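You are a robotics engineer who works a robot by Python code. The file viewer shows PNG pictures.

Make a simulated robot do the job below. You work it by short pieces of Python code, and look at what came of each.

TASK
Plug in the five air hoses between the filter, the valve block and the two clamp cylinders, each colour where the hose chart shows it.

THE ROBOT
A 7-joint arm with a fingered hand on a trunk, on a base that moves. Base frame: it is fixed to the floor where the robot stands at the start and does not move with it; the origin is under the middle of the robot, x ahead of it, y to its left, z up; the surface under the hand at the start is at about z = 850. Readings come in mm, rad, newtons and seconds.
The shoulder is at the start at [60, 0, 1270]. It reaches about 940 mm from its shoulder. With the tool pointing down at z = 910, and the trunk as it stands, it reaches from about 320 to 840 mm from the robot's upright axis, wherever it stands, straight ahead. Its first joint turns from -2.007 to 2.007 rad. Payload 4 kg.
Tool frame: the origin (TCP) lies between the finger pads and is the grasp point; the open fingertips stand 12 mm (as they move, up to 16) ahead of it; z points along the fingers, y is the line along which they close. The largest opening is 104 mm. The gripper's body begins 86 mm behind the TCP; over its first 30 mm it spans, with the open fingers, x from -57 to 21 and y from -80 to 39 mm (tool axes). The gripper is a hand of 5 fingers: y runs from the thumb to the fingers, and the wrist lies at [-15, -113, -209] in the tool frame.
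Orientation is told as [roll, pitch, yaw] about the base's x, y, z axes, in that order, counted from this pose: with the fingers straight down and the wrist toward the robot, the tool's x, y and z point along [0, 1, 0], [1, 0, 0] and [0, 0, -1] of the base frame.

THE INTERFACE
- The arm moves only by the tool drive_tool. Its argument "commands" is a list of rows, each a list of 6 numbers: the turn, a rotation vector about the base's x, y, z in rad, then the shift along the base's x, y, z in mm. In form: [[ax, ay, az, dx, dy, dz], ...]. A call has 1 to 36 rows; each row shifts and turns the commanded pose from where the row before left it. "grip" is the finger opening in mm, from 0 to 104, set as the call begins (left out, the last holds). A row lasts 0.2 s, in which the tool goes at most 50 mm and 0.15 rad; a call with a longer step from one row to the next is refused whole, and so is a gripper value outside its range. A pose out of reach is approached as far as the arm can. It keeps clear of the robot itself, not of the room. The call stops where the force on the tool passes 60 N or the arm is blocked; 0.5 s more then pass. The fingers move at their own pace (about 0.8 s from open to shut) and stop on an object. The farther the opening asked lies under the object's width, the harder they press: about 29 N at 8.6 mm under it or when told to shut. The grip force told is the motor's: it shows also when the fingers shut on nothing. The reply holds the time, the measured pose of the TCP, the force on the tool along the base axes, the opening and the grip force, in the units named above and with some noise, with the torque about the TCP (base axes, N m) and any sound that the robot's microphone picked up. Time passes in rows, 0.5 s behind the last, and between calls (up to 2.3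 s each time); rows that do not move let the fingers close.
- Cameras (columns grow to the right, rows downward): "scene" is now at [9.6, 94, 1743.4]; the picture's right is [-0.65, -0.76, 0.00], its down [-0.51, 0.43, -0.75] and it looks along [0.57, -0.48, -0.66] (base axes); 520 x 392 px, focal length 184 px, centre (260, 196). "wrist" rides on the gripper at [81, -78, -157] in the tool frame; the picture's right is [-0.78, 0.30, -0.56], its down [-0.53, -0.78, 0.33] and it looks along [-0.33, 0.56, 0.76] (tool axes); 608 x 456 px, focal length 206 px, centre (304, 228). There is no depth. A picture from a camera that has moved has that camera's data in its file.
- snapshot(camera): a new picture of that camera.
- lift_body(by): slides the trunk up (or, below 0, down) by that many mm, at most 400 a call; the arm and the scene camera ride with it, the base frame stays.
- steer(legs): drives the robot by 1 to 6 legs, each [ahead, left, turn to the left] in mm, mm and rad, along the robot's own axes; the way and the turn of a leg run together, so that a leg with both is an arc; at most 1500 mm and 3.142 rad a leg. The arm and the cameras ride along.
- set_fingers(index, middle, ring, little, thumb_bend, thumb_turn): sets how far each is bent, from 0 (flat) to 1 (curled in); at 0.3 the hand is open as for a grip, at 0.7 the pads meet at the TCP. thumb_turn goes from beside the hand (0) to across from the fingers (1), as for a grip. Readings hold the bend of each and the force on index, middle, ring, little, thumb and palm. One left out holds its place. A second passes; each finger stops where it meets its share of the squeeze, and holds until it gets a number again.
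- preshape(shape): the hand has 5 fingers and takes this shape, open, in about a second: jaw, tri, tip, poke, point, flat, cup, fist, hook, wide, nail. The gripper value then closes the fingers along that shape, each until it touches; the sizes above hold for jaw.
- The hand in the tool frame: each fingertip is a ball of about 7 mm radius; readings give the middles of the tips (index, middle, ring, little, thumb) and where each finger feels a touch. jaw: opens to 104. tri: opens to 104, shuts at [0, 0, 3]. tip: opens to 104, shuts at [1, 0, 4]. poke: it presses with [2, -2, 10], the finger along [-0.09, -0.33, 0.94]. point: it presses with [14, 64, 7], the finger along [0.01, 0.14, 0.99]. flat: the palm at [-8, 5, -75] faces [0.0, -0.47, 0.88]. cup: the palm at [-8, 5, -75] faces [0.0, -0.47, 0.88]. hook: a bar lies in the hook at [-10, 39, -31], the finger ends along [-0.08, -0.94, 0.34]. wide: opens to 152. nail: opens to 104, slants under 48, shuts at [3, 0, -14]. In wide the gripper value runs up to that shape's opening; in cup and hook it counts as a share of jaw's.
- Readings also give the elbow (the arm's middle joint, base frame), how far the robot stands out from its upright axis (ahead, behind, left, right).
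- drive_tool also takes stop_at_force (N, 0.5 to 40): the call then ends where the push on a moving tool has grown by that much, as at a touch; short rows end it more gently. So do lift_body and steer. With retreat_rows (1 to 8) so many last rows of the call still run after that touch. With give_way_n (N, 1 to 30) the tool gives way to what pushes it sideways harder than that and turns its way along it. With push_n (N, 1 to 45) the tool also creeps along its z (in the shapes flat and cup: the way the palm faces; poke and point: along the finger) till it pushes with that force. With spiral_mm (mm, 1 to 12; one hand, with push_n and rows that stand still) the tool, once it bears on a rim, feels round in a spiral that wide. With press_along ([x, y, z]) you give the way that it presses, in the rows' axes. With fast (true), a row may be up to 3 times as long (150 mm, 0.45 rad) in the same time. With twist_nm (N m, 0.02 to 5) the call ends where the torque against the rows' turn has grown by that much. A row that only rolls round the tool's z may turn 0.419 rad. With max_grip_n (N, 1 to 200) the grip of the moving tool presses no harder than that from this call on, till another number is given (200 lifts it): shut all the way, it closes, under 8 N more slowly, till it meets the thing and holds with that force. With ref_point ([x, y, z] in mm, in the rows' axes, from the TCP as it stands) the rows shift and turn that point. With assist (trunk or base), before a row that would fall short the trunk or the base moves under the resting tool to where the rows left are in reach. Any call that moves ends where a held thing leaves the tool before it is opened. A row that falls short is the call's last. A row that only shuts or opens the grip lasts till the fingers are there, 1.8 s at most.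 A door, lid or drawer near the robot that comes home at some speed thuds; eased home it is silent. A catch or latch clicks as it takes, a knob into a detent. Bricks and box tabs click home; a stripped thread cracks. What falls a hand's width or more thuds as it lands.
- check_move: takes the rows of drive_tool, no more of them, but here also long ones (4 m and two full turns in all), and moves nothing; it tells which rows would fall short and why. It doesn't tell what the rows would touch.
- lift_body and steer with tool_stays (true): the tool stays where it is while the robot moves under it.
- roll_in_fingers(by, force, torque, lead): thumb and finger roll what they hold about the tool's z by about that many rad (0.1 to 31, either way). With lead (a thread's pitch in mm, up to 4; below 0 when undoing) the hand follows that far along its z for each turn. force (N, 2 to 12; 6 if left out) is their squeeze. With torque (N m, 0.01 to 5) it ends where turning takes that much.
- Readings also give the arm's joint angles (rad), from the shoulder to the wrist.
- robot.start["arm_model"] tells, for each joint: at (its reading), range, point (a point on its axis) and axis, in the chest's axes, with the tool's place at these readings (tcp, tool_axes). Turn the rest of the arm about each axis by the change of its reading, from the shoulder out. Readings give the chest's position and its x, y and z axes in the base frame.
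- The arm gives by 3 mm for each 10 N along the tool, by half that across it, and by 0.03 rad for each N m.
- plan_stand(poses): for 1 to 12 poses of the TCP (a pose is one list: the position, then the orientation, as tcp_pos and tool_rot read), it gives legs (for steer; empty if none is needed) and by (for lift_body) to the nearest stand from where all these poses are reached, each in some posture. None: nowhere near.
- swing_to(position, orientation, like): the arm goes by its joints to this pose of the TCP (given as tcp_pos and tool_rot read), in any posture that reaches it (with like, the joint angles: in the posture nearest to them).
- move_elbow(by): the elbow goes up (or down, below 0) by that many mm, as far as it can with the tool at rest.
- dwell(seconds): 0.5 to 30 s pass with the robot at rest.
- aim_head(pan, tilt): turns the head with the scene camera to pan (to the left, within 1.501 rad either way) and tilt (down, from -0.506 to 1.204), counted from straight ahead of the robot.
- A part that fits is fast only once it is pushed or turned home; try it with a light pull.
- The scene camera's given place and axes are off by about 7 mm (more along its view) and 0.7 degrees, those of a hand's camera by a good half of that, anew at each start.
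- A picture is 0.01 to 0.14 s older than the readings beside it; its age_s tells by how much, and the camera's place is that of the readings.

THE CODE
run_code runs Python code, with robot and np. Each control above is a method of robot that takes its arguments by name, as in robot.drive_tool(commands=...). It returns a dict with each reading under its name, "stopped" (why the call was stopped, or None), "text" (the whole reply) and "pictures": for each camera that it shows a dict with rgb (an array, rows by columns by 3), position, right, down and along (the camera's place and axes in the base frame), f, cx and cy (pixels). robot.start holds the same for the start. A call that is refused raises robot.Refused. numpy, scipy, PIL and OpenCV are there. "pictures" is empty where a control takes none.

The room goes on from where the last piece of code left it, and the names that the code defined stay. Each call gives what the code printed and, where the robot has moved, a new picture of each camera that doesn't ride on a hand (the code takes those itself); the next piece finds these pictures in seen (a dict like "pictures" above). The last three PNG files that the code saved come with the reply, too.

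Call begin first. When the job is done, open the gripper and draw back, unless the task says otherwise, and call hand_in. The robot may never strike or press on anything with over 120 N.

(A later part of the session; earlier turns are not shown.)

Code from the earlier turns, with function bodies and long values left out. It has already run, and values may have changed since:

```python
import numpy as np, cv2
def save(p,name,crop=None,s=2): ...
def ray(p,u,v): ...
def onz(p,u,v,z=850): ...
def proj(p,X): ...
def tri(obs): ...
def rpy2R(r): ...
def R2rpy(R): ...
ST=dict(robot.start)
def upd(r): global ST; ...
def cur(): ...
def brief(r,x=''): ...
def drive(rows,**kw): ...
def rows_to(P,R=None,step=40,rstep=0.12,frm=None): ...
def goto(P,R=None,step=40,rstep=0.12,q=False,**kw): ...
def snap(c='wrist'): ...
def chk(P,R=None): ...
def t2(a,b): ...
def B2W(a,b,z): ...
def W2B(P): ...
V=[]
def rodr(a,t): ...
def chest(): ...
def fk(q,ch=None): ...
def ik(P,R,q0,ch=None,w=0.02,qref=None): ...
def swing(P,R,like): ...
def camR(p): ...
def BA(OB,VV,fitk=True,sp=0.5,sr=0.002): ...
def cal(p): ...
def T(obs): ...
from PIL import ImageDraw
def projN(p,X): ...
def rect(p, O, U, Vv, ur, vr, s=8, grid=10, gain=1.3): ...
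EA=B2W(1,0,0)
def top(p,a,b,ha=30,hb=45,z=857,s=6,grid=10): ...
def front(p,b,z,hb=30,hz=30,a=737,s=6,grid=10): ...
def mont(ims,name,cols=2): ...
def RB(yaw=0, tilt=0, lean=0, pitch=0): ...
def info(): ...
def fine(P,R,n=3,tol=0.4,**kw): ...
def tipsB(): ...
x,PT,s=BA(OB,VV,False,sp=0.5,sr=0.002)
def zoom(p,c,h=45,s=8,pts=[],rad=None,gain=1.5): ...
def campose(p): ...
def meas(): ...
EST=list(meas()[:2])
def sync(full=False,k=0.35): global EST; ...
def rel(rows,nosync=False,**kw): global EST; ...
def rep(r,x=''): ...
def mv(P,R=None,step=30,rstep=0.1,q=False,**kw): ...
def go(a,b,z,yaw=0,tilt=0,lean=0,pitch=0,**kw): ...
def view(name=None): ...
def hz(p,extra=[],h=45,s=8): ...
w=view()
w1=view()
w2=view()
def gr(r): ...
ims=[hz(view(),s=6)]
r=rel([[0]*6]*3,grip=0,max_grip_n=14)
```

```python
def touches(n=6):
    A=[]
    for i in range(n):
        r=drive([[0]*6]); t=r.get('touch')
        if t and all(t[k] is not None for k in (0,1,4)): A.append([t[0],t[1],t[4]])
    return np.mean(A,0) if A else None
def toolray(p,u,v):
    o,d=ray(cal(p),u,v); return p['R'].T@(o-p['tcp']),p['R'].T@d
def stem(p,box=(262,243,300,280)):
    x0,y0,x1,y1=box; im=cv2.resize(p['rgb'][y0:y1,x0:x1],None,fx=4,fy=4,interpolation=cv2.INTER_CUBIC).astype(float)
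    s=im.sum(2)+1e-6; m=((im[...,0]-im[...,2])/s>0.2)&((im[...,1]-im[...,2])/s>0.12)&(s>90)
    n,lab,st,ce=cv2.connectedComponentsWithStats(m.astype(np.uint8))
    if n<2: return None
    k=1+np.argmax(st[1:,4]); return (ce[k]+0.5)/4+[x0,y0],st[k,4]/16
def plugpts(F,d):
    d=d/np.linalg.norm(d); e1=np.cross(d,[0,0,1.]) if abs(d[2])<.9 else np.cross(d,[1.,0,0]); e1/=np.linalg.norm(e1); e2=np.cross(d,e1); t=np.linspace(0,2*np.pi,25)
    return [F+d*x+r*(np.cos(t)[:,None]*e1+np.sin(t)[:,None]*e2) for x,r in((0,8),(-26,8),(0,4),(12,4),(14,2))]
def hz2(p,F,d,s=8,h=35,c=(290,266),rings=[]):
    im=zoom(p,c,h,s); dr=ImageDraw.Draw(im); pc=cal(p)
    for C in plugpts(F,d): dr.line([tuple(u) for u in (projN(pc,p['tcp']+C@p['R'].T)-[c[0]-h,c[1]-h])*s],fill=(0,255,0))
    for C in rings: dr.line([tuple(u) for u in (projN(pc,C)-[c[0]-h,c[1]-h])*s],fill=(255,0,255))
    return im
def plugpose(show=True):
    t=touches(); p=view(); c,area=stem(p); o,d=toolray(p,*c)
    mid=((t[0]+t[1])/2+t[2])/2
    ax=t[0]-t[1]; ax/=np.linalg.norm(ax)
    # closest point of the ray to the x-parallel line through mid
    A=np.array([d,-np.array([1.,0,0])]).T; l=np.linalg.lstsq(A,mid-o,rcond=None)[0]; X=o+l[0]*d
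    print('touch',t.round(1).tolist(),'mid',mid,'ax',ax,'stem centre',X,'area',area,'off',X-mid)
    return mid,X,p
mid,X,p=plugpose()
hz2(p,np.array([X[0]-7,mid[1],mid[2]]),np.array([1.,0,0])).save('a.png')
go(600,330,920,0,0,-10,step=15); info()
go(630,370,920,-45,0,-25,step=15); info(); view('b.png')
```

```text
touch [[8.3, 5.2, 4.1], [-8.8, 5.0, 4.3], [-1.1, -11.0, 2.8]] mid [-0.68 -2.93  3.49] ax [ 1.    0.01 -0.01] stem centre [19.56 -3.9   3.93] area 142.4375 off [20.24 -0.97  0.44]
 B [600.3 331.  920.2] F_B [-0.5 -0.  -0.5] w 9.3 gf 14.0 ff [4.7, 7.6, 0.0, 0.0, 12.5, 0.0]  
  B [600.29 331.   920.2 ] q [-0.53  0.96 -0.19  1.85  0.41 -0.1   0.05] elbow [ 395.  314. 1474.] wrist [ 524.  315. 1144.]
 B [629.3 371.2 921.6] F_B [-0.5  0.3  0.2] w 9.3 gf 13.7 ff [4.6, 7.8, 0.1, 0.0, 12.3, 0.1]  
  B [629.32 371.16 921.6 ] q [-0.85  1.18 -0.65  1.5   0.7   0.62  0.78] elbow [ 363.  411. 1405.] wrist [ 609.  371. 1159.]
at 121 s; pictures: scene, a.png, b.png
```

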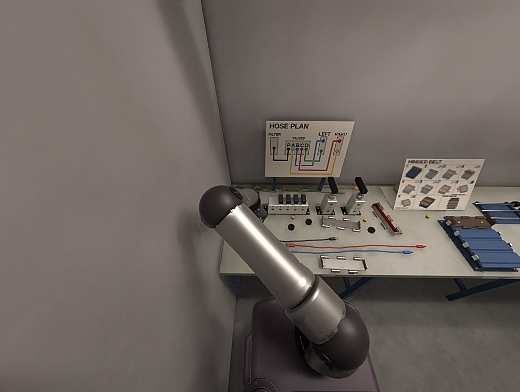

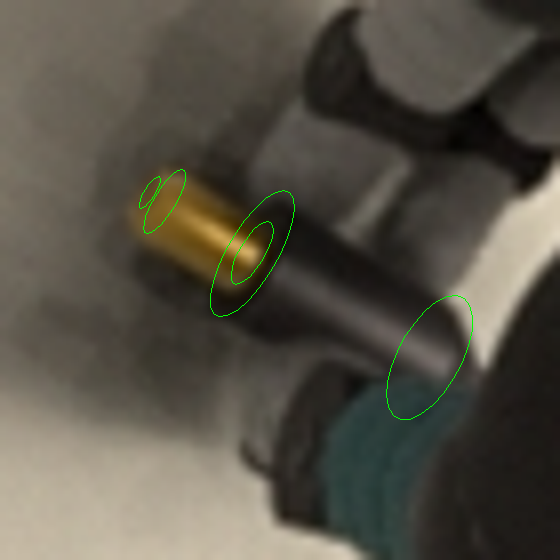

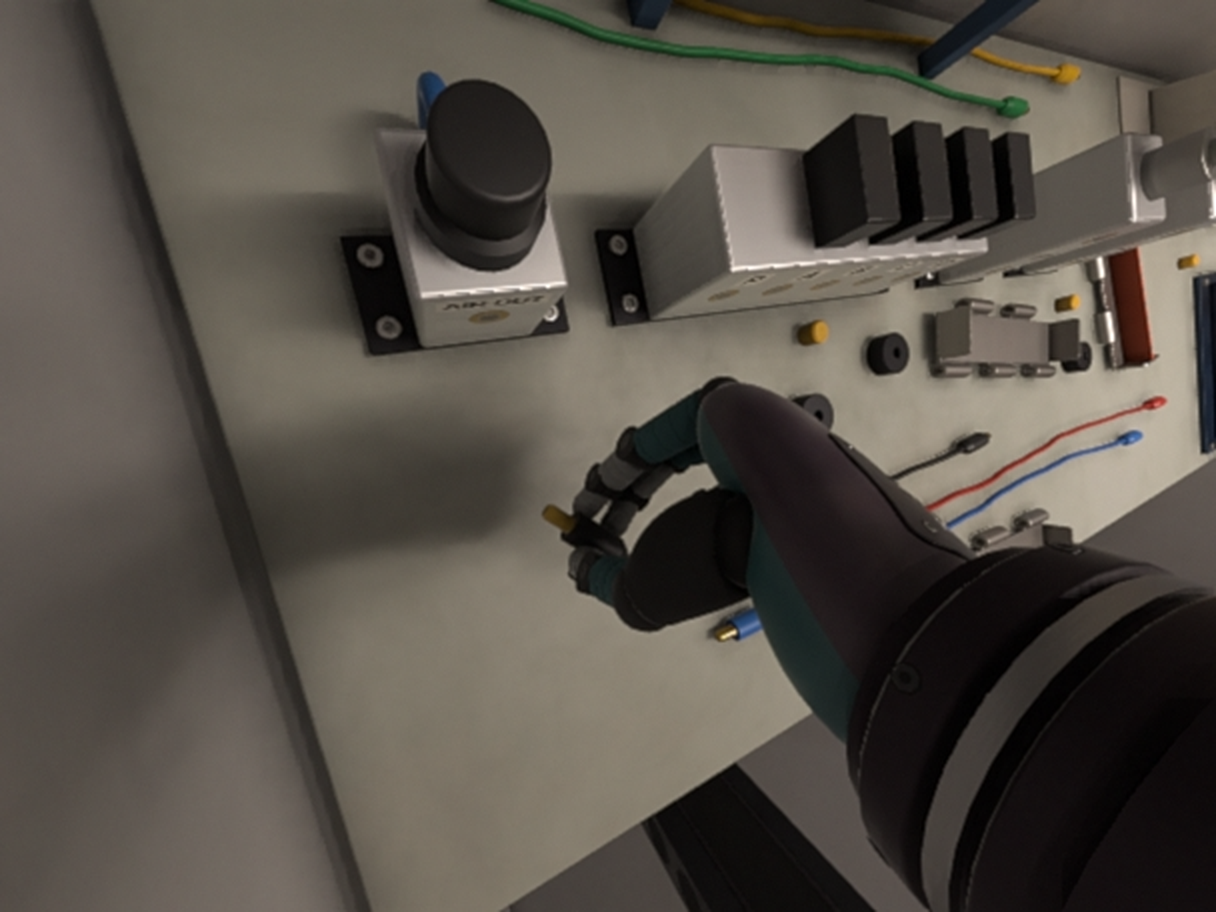

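```python
def elbow(by):
    r=upd(robot.move_elbow(by=by)); rep(r,'elbow'); info(); sync(); return r
elbow(80)
go(635,380,915,-68,0,-35,step=15); info()
elbow(60)
go(640,390,910,-90,0,-38,step=15); info()
elbow(60)
view('b.png')
```

```text
elbow B [630.8 370.6 919.1] F_B [ 0.1  0.3 -0.1] w 10.2 gf 14.1 ff [4.7, 8.9, 0.1, 0.0, 13.5, 0.0]  
  B [630.76 370.64 919.1 ] q [-0.61  1.07 -0.29  1.5   0.11  0.53  1.17] elbow [ 401.  345. 1440.] wrist [ 609.  370. 1159.]
 B [635.7 380.2 916.4] F_B [-0.   0.5  0.3] w 10.2 gf 14.1 ff [5.0, 7.8, 0.0, 0.1, 12.6, 0.0]  
  B [635.7  380.17 916.4 ] q [-0.5   1.09 -0.22  1.44  0.28  0.63  1.37] elbow [ 420.  318. 1433.] wrist [ 630.  348. 1153.]
elbow B [635.6 380.3 916.4] F_B [0.1 0.7 0.4] w 10.2 gf 14.3 ff [4.9, 8.2, 0.1, 0.0, 12.5, 0.0]  
  B [635.56 380.34 916.4 ] q [-0.5   1.09 -0.22  1.44  0.28  0.63  1.37] elbow [ 420.  318. 1433.] wrist [ 630.  348. 1153.]
 B [640.4 388.3 909.3] F_B [-0.4  0.8 -1. ] w 9.4 gf 13.9 ff [4.9, 7.4, 0.0, 0.0, 12.5, 0.0]  
  B [640.41 388.32 909.3 ] q [-0.54  1.1  -0.26  1.46  0.42  0.62  1.65] elbow [ 418.  325. 1429.] wrist [ 624.  351. 1145.]
elbow B [640.5 388.3 909.4] F_B [ 0.  -0.2 -0.3] w 9.3 gf 14.3 ff [4.8, 7.6, 0.1, 0.1, 12.0, 0.1]  
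  B [640.51 388.34 909.4 ] q [-0.43  1.09 -0.1   1.46  0.18  0.6   1.81] elbow [ 430.  294. 1431.] wrist [ 624.  351. 1145.]
at 128 s; pictures: scene, b.png
```

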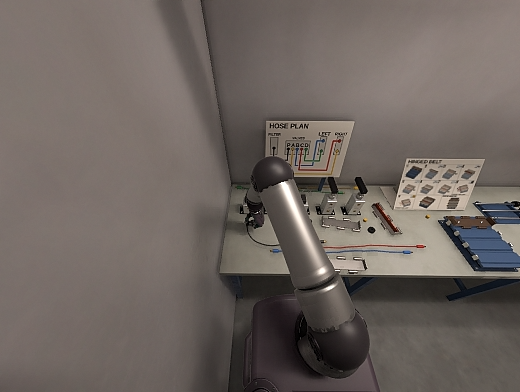

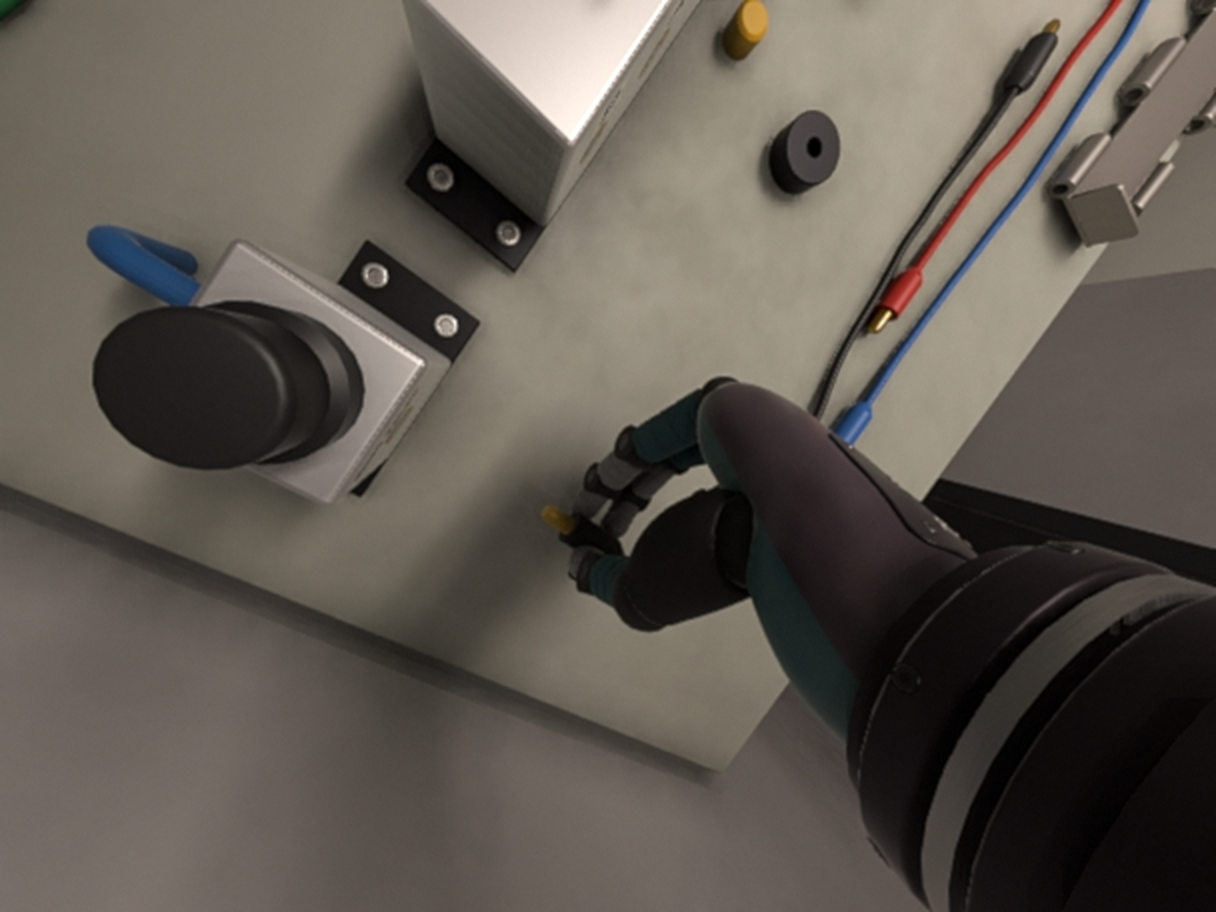

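```python
w=V[-1]
for n,u in dict(s7=(446,325),s8=(375,274),s6=(508,233),r1=(815,147)).items(): print(n,proj(cal(w),PT[n])*2-u)
mid,X,p=plugpose()
PORT={n:W2B(PT[n]) for n in ['P','A','B','C','D','F','Lu','Ll','Ru','Rl']}
tipT=np.array([X[0]+7,mid[1],mid[2]])
def tip_to(B,R,**kw): return mv(B2W(*B)-R@tipT,R,**kw)
def tipB(): return W2B(EST[0]+EST[1]@tipT)
Rins=RB(-90,0,-38)
tip_to([715,394.4,902.5],Rins,step=10); info()
tip_to([730,394.4,902.5],Rins,step=5,stop_at_force=4); print(tipB())
w=view('b.png'); hz2(w,tipT-[14,0,0],np.array([1.,0,0])).save('a.png')
```

```text
s7 [ 0.57 -3.15]
s8 [ 1.44 -2.08]
s6 [ 2.12 -2.11]
r1 [-2.4  -1.68]
touch [[9.4, 5.0, 5.0], [-6.6, 4.2, 7.1], [1.2, -9.9, 4.8]] mid [ 1.32 -2.65  5.45] ax [ 0.99  0.05 -0.13] stem centre [22.08 -3.69  5.93] area 86.9375 off [20.76 -1.05  0.47]
 B [686.1 387.6 905.3] F_B [ 0.6 -0.4 -0.1] w 8.5 gf 13.8 ff [5.3, 5.2, 0.1, 0.0, 10.0, 0.0]  
  B [686.14 387.65 905.3 ] q [-0.39  1.18 -0.1   1.26  0.17  0.7   1.79] elbow [ 448.  292. 1408.] wrist [ 670.  349. 1140.]
 B [701.  389.4 905.8] F_B [0.3 0.8 0.1] w 8.5 gf 14.5 ff [5.2, 5.1, 0.0, 0.0, 10.1, 0.1]  
[729.94 394.34 902.74]
at 136 s; pictures: scene, b.png, a.png
```

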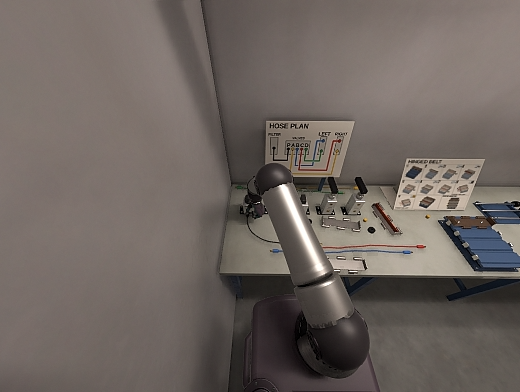

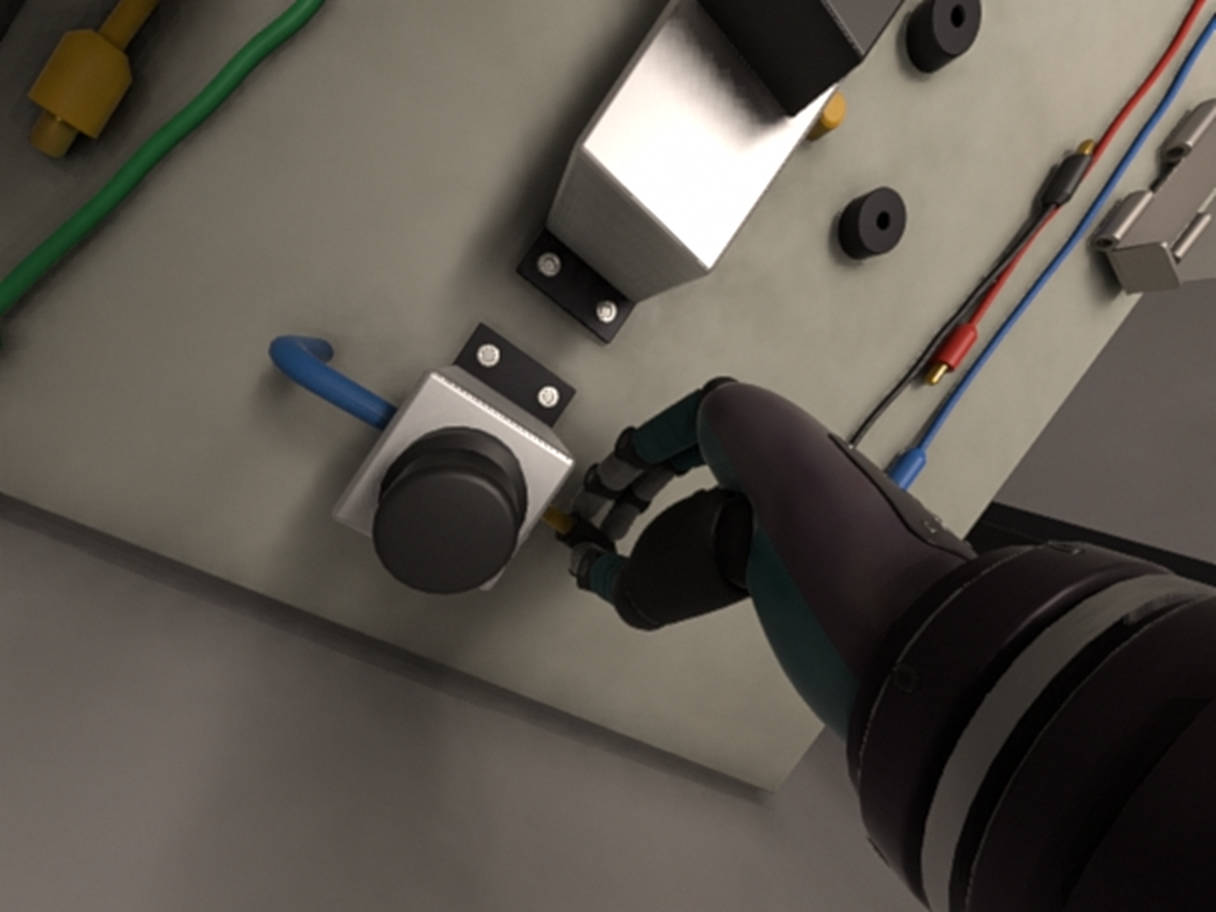

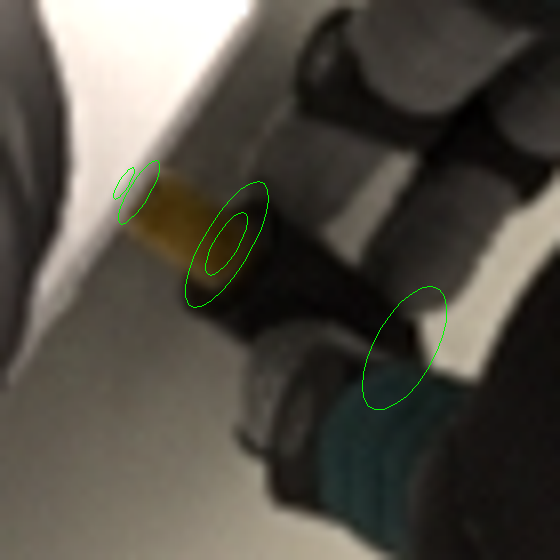

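```python
gr(ST)
r=rel([[0,0,0,*(EA*1.0)]]*20,stop_at_force=4); rep(r); print(tipB()); gr(r)
w=view(); hz2(w,tipT-[14,0,0],np.array([1.,0,0])).save('a.png')
```

```text
136.1 w 8.5 gf 13.7 ff [5.4, 5.3, 10.1] tips [[9.8, 9.6, 4.5], [-8.9, 7.8, 2.5], [-0.3, -14.0, 1.4]] touch [[10.7, 4.9, 5.7], [-7.9, 3.7, 7.7], None, None, [0.9, -10.1, 5.3]]
 B [719.5 390.  905.3] F_B [-0.  -0.3  1. ] w 0.2 gf 10.4 ff [0.0, 0.1, 0.0, 0.0, 0.0, 0.1] STOP: stopped in row 18: the held thing left the tool; the commanded pose is now the measured one 
[748.41 395.42 902.74]
140.2 w 0.2 gf 10.4 ff [0.0, 0.1, 0.0] tips [[7.7, 3.4, 2.8], [-8.7, 2.8, 3.4], [-1.0, -4.6, 0.7]] touch None
at 141 s; pictures: scene, a.png
```

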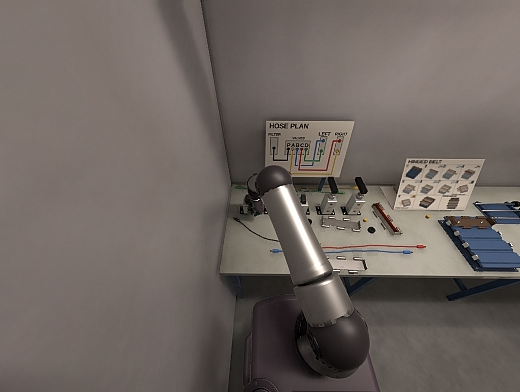

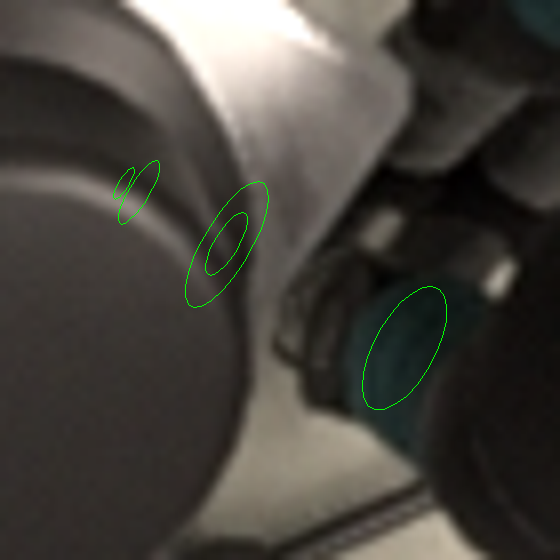

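```python
go(650,380,930,-90,0,-38); go(600,360,960,-30,0,-20); go(580,380,940,0,0,0); info()
r=upd(robot.preshape(shape='nail')); print(r['fingertips'],r['bend'],r['width'])
ims=[]
for g in (30,16,4):
    r=rel([[0]*6]*2,grip=g); print(g,r['width'],r['fingertips'],r['bend']); ims.append(hz(view(),s=6))
mont(ims,'a.png',3); save(V[-1],'b.png')
```

```text
B [649.4 379.2 929.6] F_B [ 0.4 -0.1  0. ] w 0.2 gf 14.1 ff [0.0, 0.0, 0.0, 0.0, 0.1, 0.0]  
 B [598.6 361.5 958.8] F_B [-0.4  0.  -0.1] w 0.2 gf 13.9 ff [0.0, 0.0, 0.0, 0.0, 0.1, 0.1]  
 B [579.1 378.7 941.6] F_B [-0.3  0.8  0.7] w 0.2 gf 13.9 ff [0.0, 0.1, 0.1, 0.1, 0.1, 0.0]  
  B [579.07 378.74 941.6 ] q [-1.14  1.09 -0.69  1.96 -0.41 -0.26  1.33] elbow [ 281.  450. 1435.] wrist [ 466.  365. 1150.]
[[1.6, 57.2, 2.7], [-8.4, -5.8, -43.4], [-24.9, -6.8, -58.7], [-35.9, -7.6, -64.2], [-0.2, -53.9, 2.8]] [0.33, 0.91, 0.98, 0.98, 0.34, 0.98] 91.1
30 30.8 [[1.8, 21.5, -13.7], [-8.1, -4.3, -47.3], [-24.4, -6.7, -56.1], [-36.0, -9.1, -61.4], [2.3, -23.2, -14.5]] [0.7, 0.93, 0.95, 0.96, 0.5, 1.0]
16 16.6 [[3.0, 15.2, -14.2], [-9.0, -3.2, -47.3], [-25.3, -6.9, -55.7], [-35.7, -7.9, -62.1], [3.6, -16.1, -15.1]] [0.73, 0.93, 0.95, 0.96, 0.5, 1.0]
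4 4.2 [[3.7, 8.1, -14.6], [-9.3, -4.1, -48.2], [-24.4, -7.0, -56.3], [-35.7, -7.9, -62.1], [3.9, -10.2, -16.1]] [0.75, 0.93, 0.95, 0.96, 0.5, 1.0]
at 153 s; pictures: scene, a.png, b.png
```

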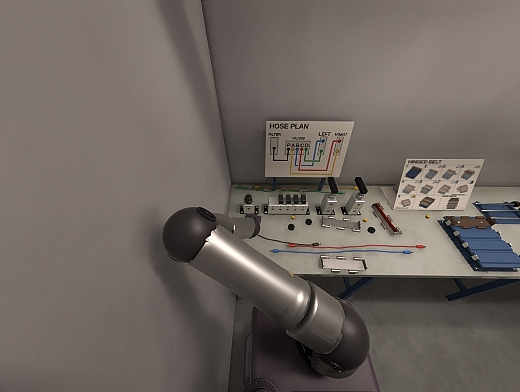

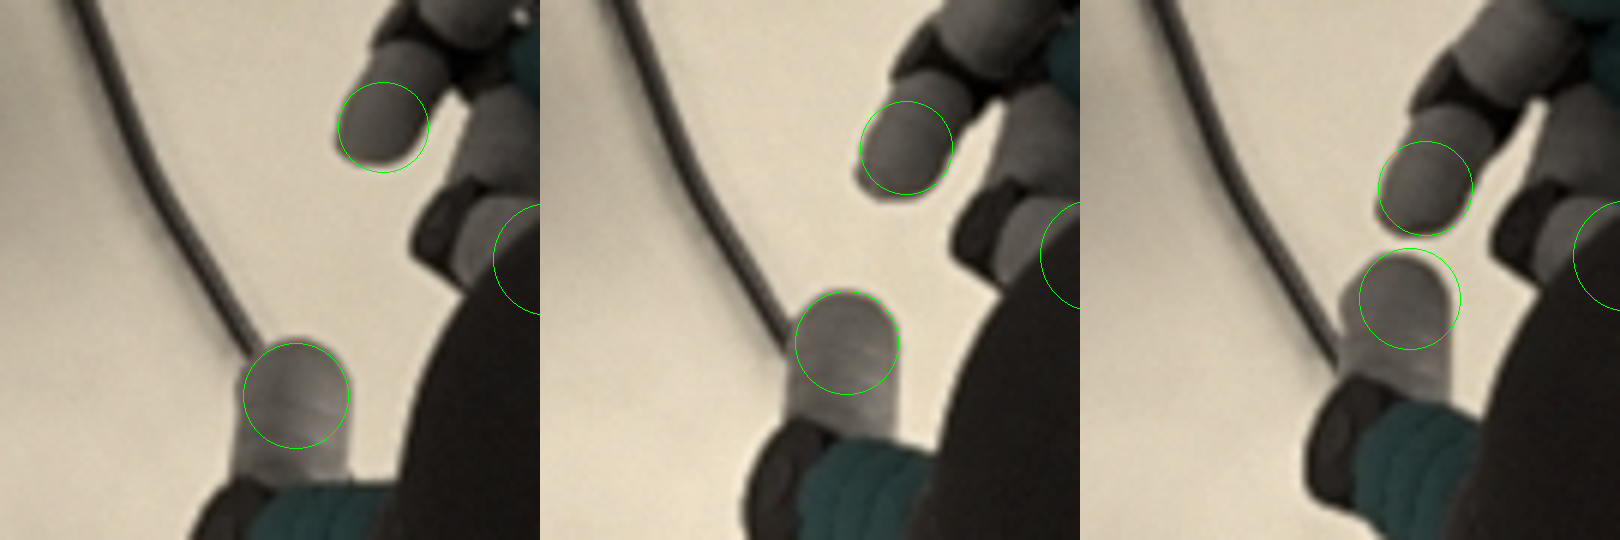

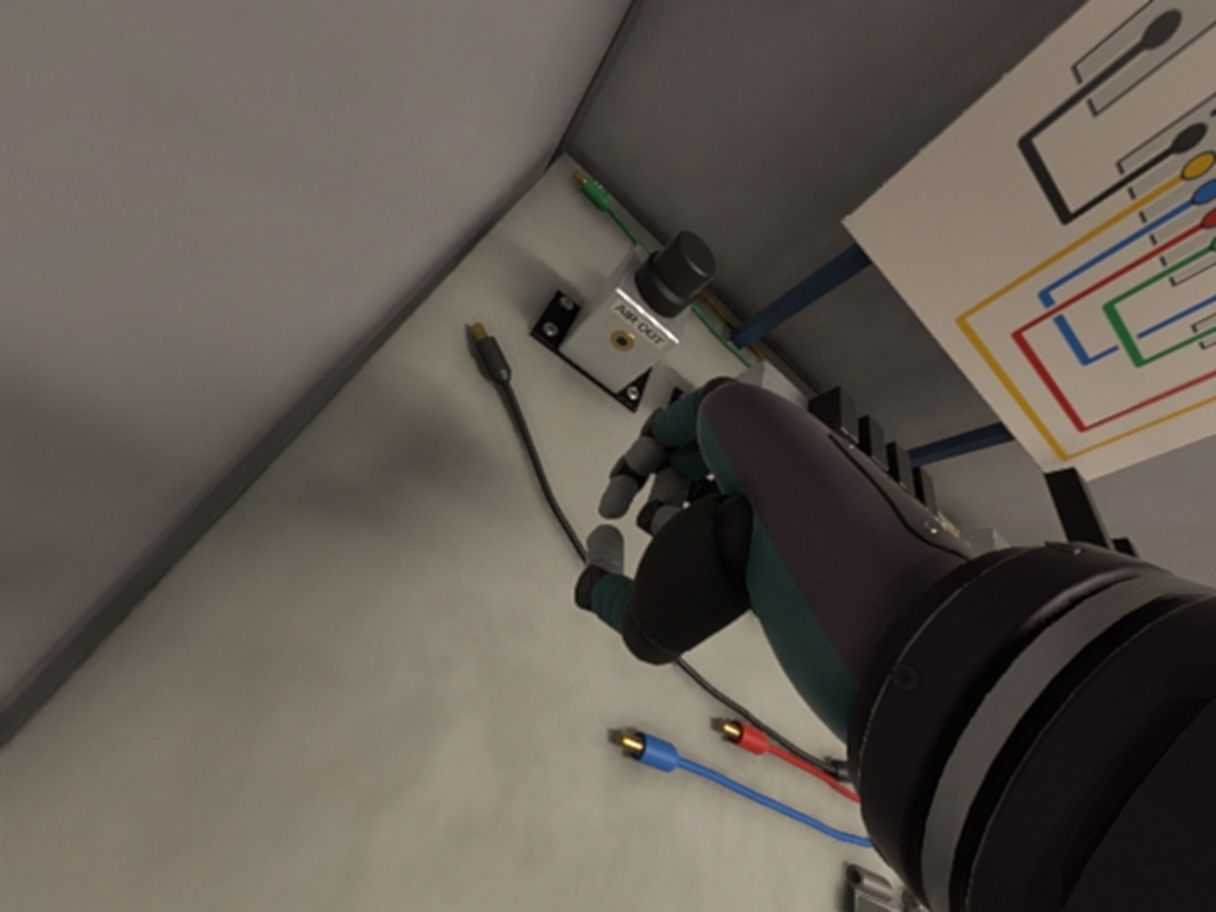

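```python
elbow(100)
w=view(); top(w,620,330,130,200,z=856,s=3,grid=20).save('a.png')
print(W2B(onz(cal(w),548/2,168/2,850.7)),W2B(onz(cal(w),0/2,715/2,850.7)),W2B(onz(cal(w),0/2,745/2,850.7)))
```

```text
elbow B [578.6 379.1 941.6] F_B [ 1.3 -0.3 -0.1] w 4.1 gf 0.1 ff [0.1, 0.1, 0.0, 0.0, 0.0, 0.1]  
  B [578.57 379.15 941.6 ] q [-0.8   0.93 -0.28  1.96  0.62 -0.29  0.05] elbow [ 345.  371. 1480.] wrist [ 466.  366. 1150.]
[930.31 518.2  850.7 ] [451.06 524.39 850.7 ] [443.99 518.25 850.7 ]
at 156 s; pictures: scene, a.png
```

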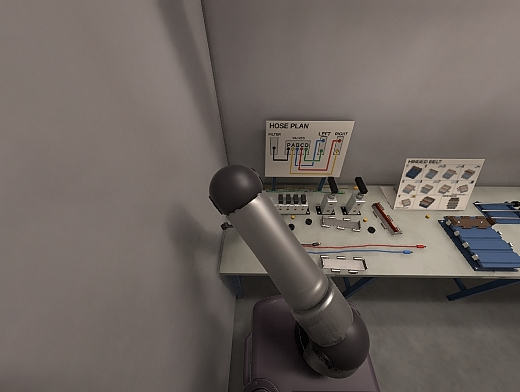

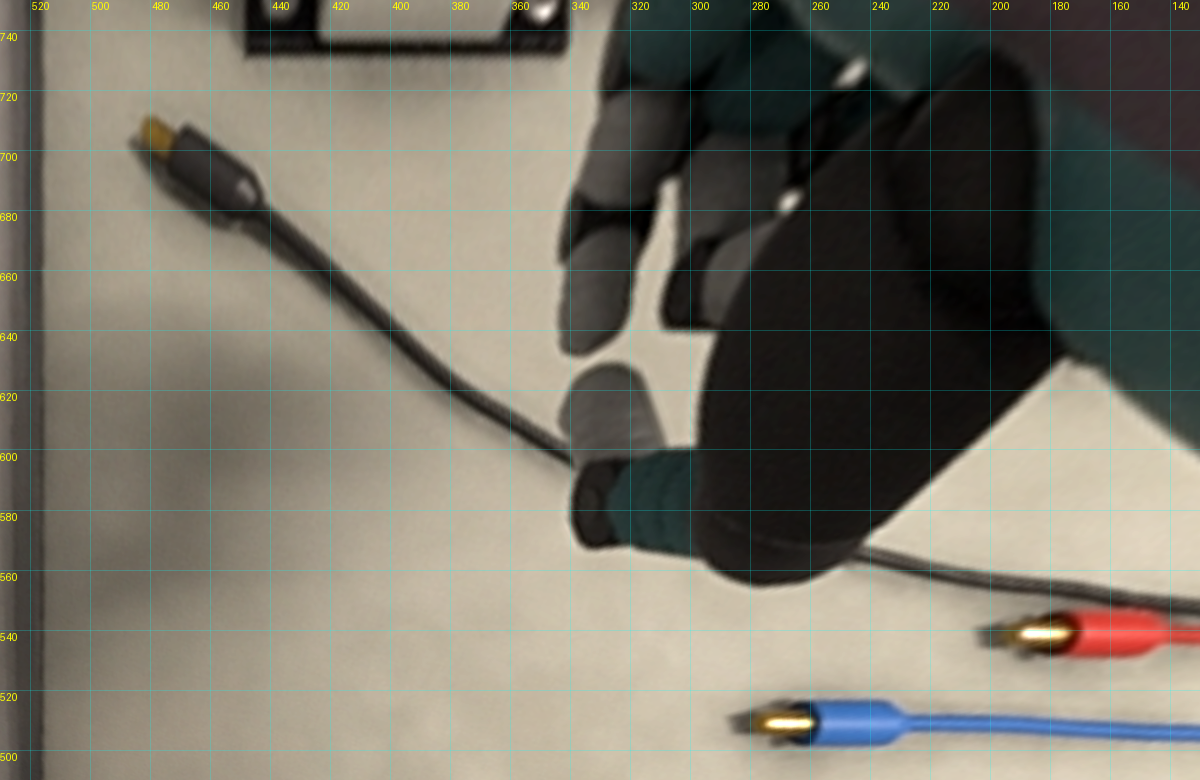

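```python
def mvg(P,R,step=20,rstep=0.08,lim=385,chunk=3,**kw):
    rows=rows_to(P,R,step,rstep,frm=EST)
    for i in range(0,len(rows),chunk):
        r=rel(rows[i:i+chunk],nosync=True,**kw)
        if r['stopped']:
            rep(r); raise RuntimeError('stopped')
        if W2B(r['elbow'])[1]>lim:
            r=upd(robot.move_elbow(by=100))
            if W2B(r['elbow'])[1]>430: info(); raise RuntimeError('elbow')
    r=mv(P,R,**kw); info(); return r
NT=np.array([3.2,-0.5,-14.5])
def at(B,R,pt): return B2W(*B)-R@pt
R=RB(-27)
rel([[0]*6],grip=20)
mvg(at((598,342,885),R,NT),R)
w=view(); top(w,598,342,z=854,s=8).save('a.png')
```

```text
B [597.7 338.7 870.9] F_B [ 0.1  0.7 -0.1] w 19.9 gf 0.0 ff [0.0, 0.1, 0.0, 0.0, 0.0, 0.1]  
  B [597.73 338.74 870.9 ] q [-0.72  1.15 -0.2   1.78  1.41 -0.41 -0.31] elbow [ 390.  379. 1418.] wrist [ 490.  377. 1079.]
at 161 s; pictures: scene, a.png
```

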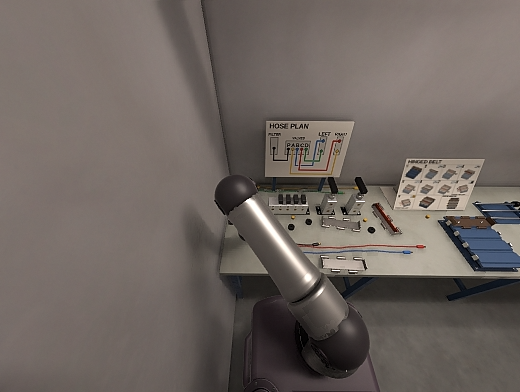

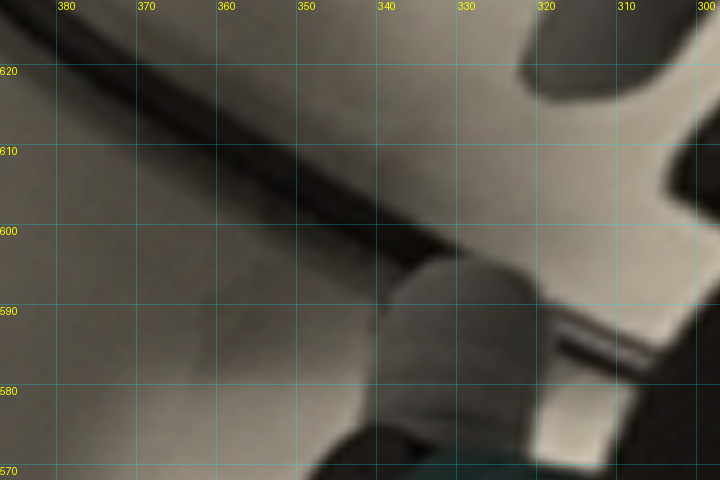

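```python
mv(at((599.5,341.5,866),R,NT),R,step=8)
r=rel([[0,0,0,0,0,-1]]*12,stop_at_force=3); rep(r); print(tipsB()[[0,4]])
w1=view()
r=rel([[0]*6]*6,grip=0,max_grip_n=5,push_n=3); rep(r); gr(r); w2=view()
r=rel([[0,0,0,0,0,8]]*3+[[0]*6]); rep(r); gr(r); w3=view()
mont([hz(w1,s=6),hz(w2,s=6),hz(w3,s=6)],'a.png',3)
```

```text
B [599.2 339.5 851.1] F_B [-0.3  1.  -0.5] w 19.9 gf 0.1 ff [0.0, 0.0, 0.0, 0.0, 0.0, 0.1]  
 B [597.6 339.7 843.7] F_B [ 0.5  0.6 -0.4] w 20.2 gf 0.1 ff [0.5, 0.1, 0.0, 0.0, 0.0, 0.0] STOP: stopped in row 11: the force on the tool changed by as much as was asked; the commanded pose now lies on the row's line, as far along as the tool got 
[[613.79 335.16 856.44]
 [582.8  350.56 858.67]]
 B [598.2 339.4 843.7] F_B [-0.2 -0.4  5.4] w 0.3 gf 5.0 ff [4.3, 0.0, 0.0, 0.0, 0.0, 0.0]  
167.3 w 0.3 gf 5.0 ff [4.3, 0.0, 0.0] tips [[5.1, 4.7, -13.0], [-8.7, -3.5, -56.8], [3.0, -11.4, -14.7]] touch [[6.9, 9.3, -5.9], None, None, None, None]
 B [598.4 340.2 865.4] F_B [0.7 0.4 0.1] w 0.3 gf 4.9 ff [0.0, 0.1, 0.0, 0.0, 0.0, 0.0]  
168.7 w 0.3 gf 4.9 ff [0.0, 0.1, 0.0] tips [[5.1, 4.7, -13.0], [-8.7, -3.5, -56.8], [3.3, -12.0, -14.3]] touch None
at 169 s; pictures: scene, a.png
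```

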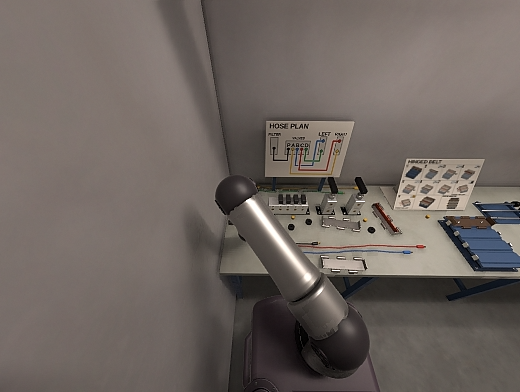

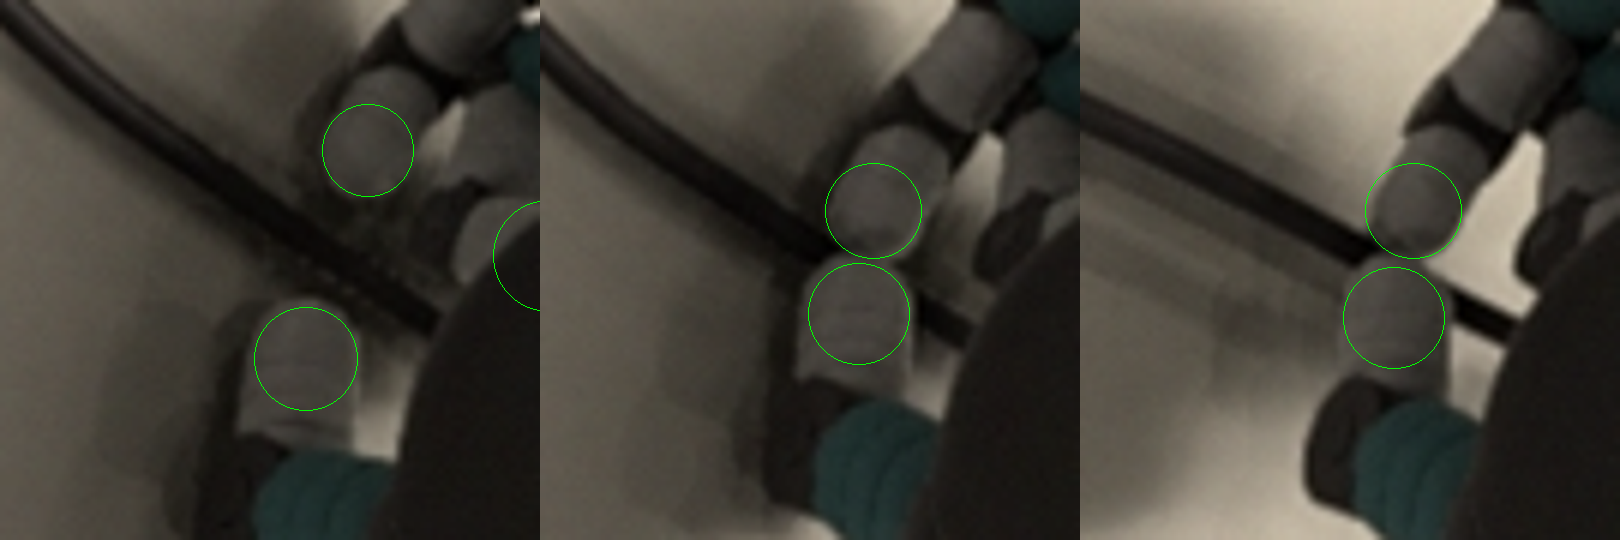

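```python
r=rel([[0,0,0,0,0,8]]*3+[[0]*6]); rep(r); gr(r); w4=view('b.png')
mont([hz(w3,s=6),hz(w4,s=6)],'a.png',2)
```

```text
B [597.4 338.9 889.9] F_B [-0.2  0.4  0. ] w 0.3 gf 4.9 ff [0.0, 0.0, 0.1, 0.0, 0.0, 0.0]  
170.5 w 0.3 gf 4.9 ff [0.0, 0.0, 0.0] tips [[5.1, 4.7, -13.0], [-8.7, -3.5, -56.8], [3.3, -12.0, -14.3]] touch None
at 171 s; pictures: scene, b.png, a.png
```

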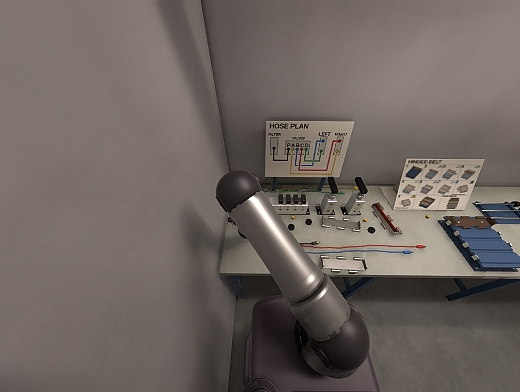

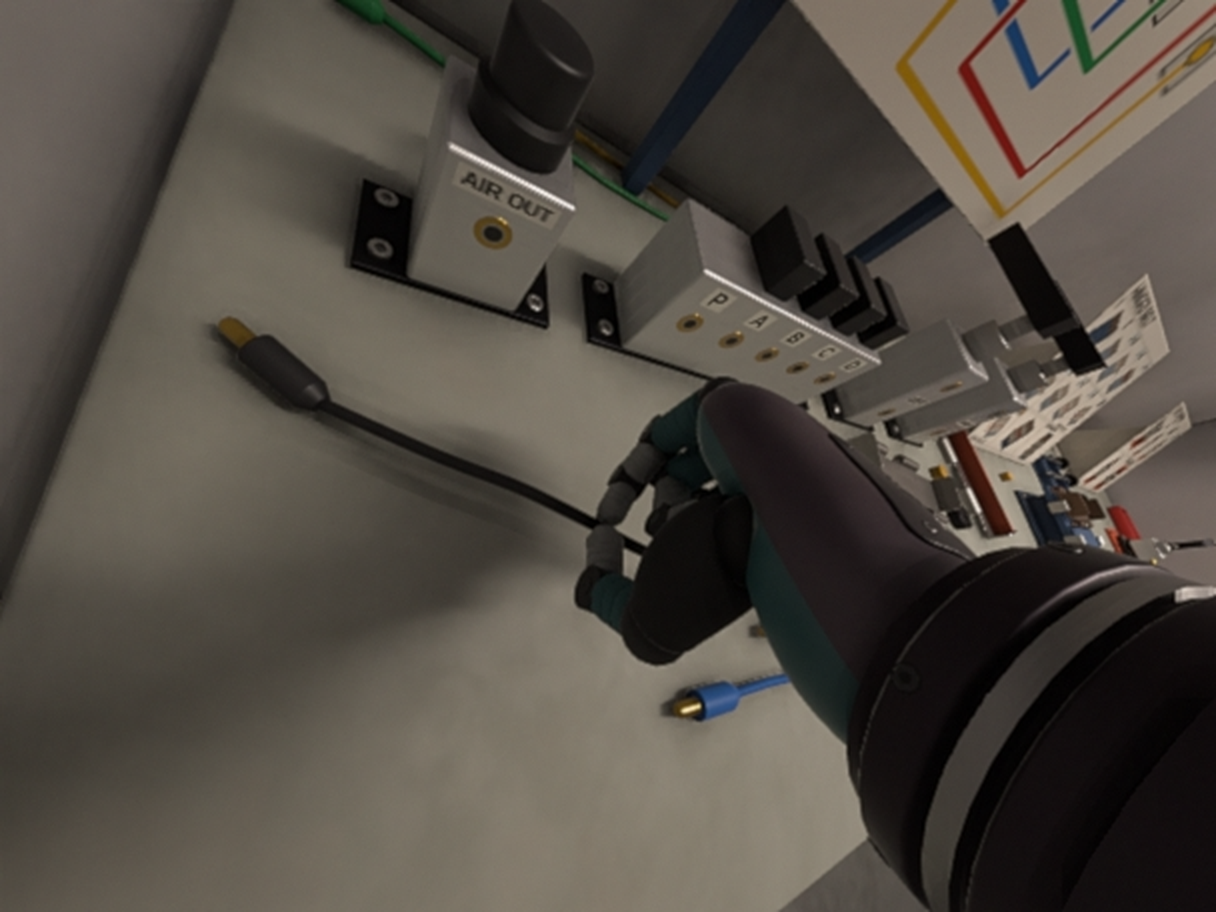

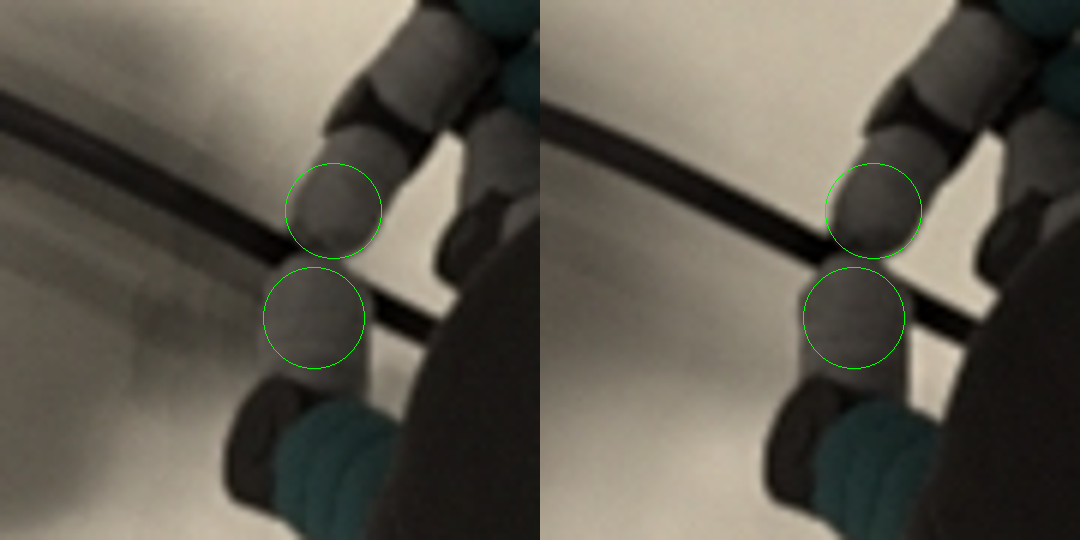

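```python
R=RB(-5)
mvg(at((600,240,900),R,NT),R,step=12)
mv(at((600,240,862),R,NT),R,step=10)
rel([[0]*6]*3,grip=24)
mv(at((600,240,890),R,NT),R,step=10)
R=RB(-10); mvg(at((620,330,920),R,NT),R)
w=view('b.png'); top(w,620,330,100,150,z=858.5,s=4,grid=10).save('a.png')
```

```text
B [601.  236.5 884.4] F_B [0.1 0.6 0.4] w 0.3 gf 5.1 ff [0.0, 0.0, 0.1, 0.1, 0.0, 0.1]  
  B [601.01 236.51 884.4 ] q [-0.21  1.06 -0.03  1.98  0.29 -0.54  0.  ] elbow [ 448.  232. 1440.] wrist [ 487.  232. 1094.]
 B [601.9 234.8 847.5] F_B [0.6 0.2 0.2] w 0.3 gf 5.1 ff [0.1, 0.0, 0.1, 0.0, 0.0, 0.0]  
 B [598.3 237.3 875.1] F_B [-0.8  1.3 -0.7] w 24.3 gf 0.1 ff [0.1, 0.0, 0.1, 0.1, 0.0, 0.0]  
 B [619.4 327.6 905.7] F_B [0.9 0.6 0.4] w 24.3 gf 0.1 ff [0.1, 0.1, 0.0, 0.0, 0.0, 0.0]  
  B [619.41 327.57 905.7 ] q [-0.59  1.04 -0.19  1.85  0.79 -0.35 -0.11] elbow [ 398.  334. 1448.] wrist [ 505.  333. 1114.]
at 182 s; pictures: scene, b.png, a.png
```

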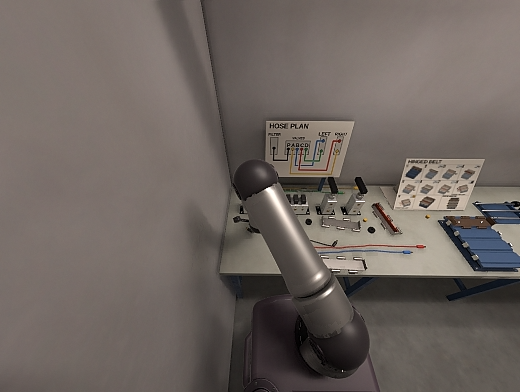

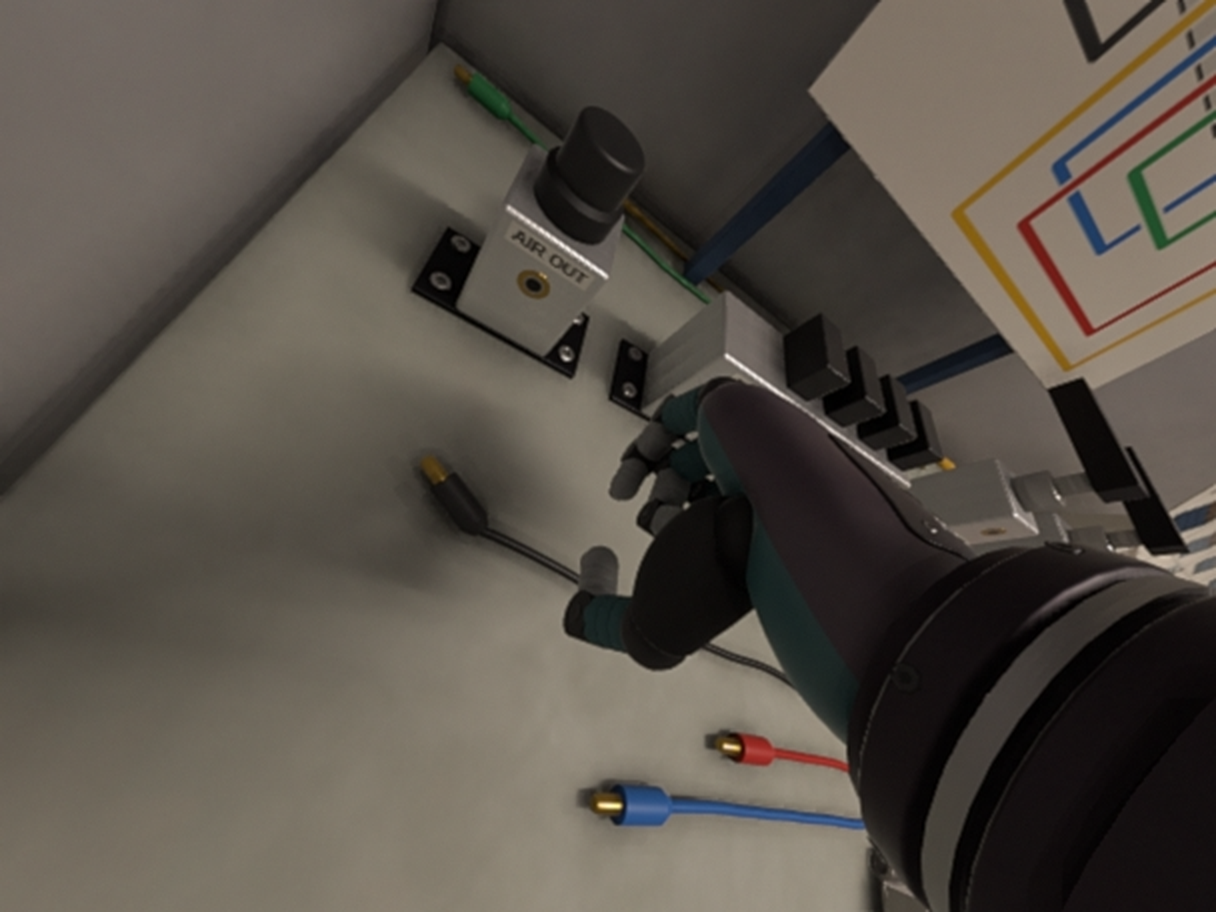

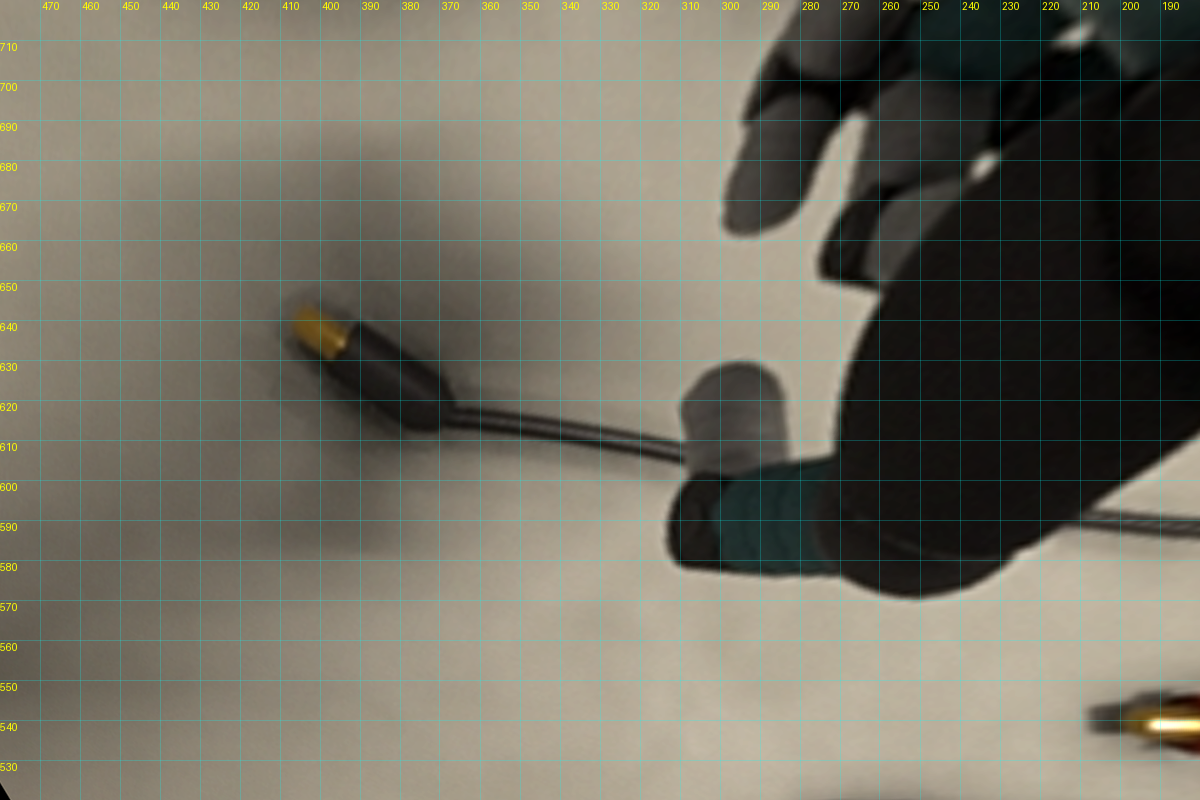

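```python
R=RB(-33,4)
rel([[0]*6],grip=28)
mvg(at((625,383,890),R,NT),R)
w=view('b.png'); top(w,626,384,z=858.5,s=10,grid=5,gain=None) if False else top(w,626,384,z=858.5,s=10,grid=5).save('a.png')
```

```text
B [624.3 380.2 874.9] F_B [ 0.1  0.7 -0.7] w 28.4 gf 0.1 ff [0.0, 0.0, 0.0, 0.0, 0.1, 0.0]  
  B [624.34 380.22 874.9 ] q [-0.59  1.16  0.01  1.64  1.58 -0.58 -0.48] elbow [ 417.  346. 1414.] wrist [ 513.  419. 1084.]
at 187 s; pictures: scene, b.png, a.png
```

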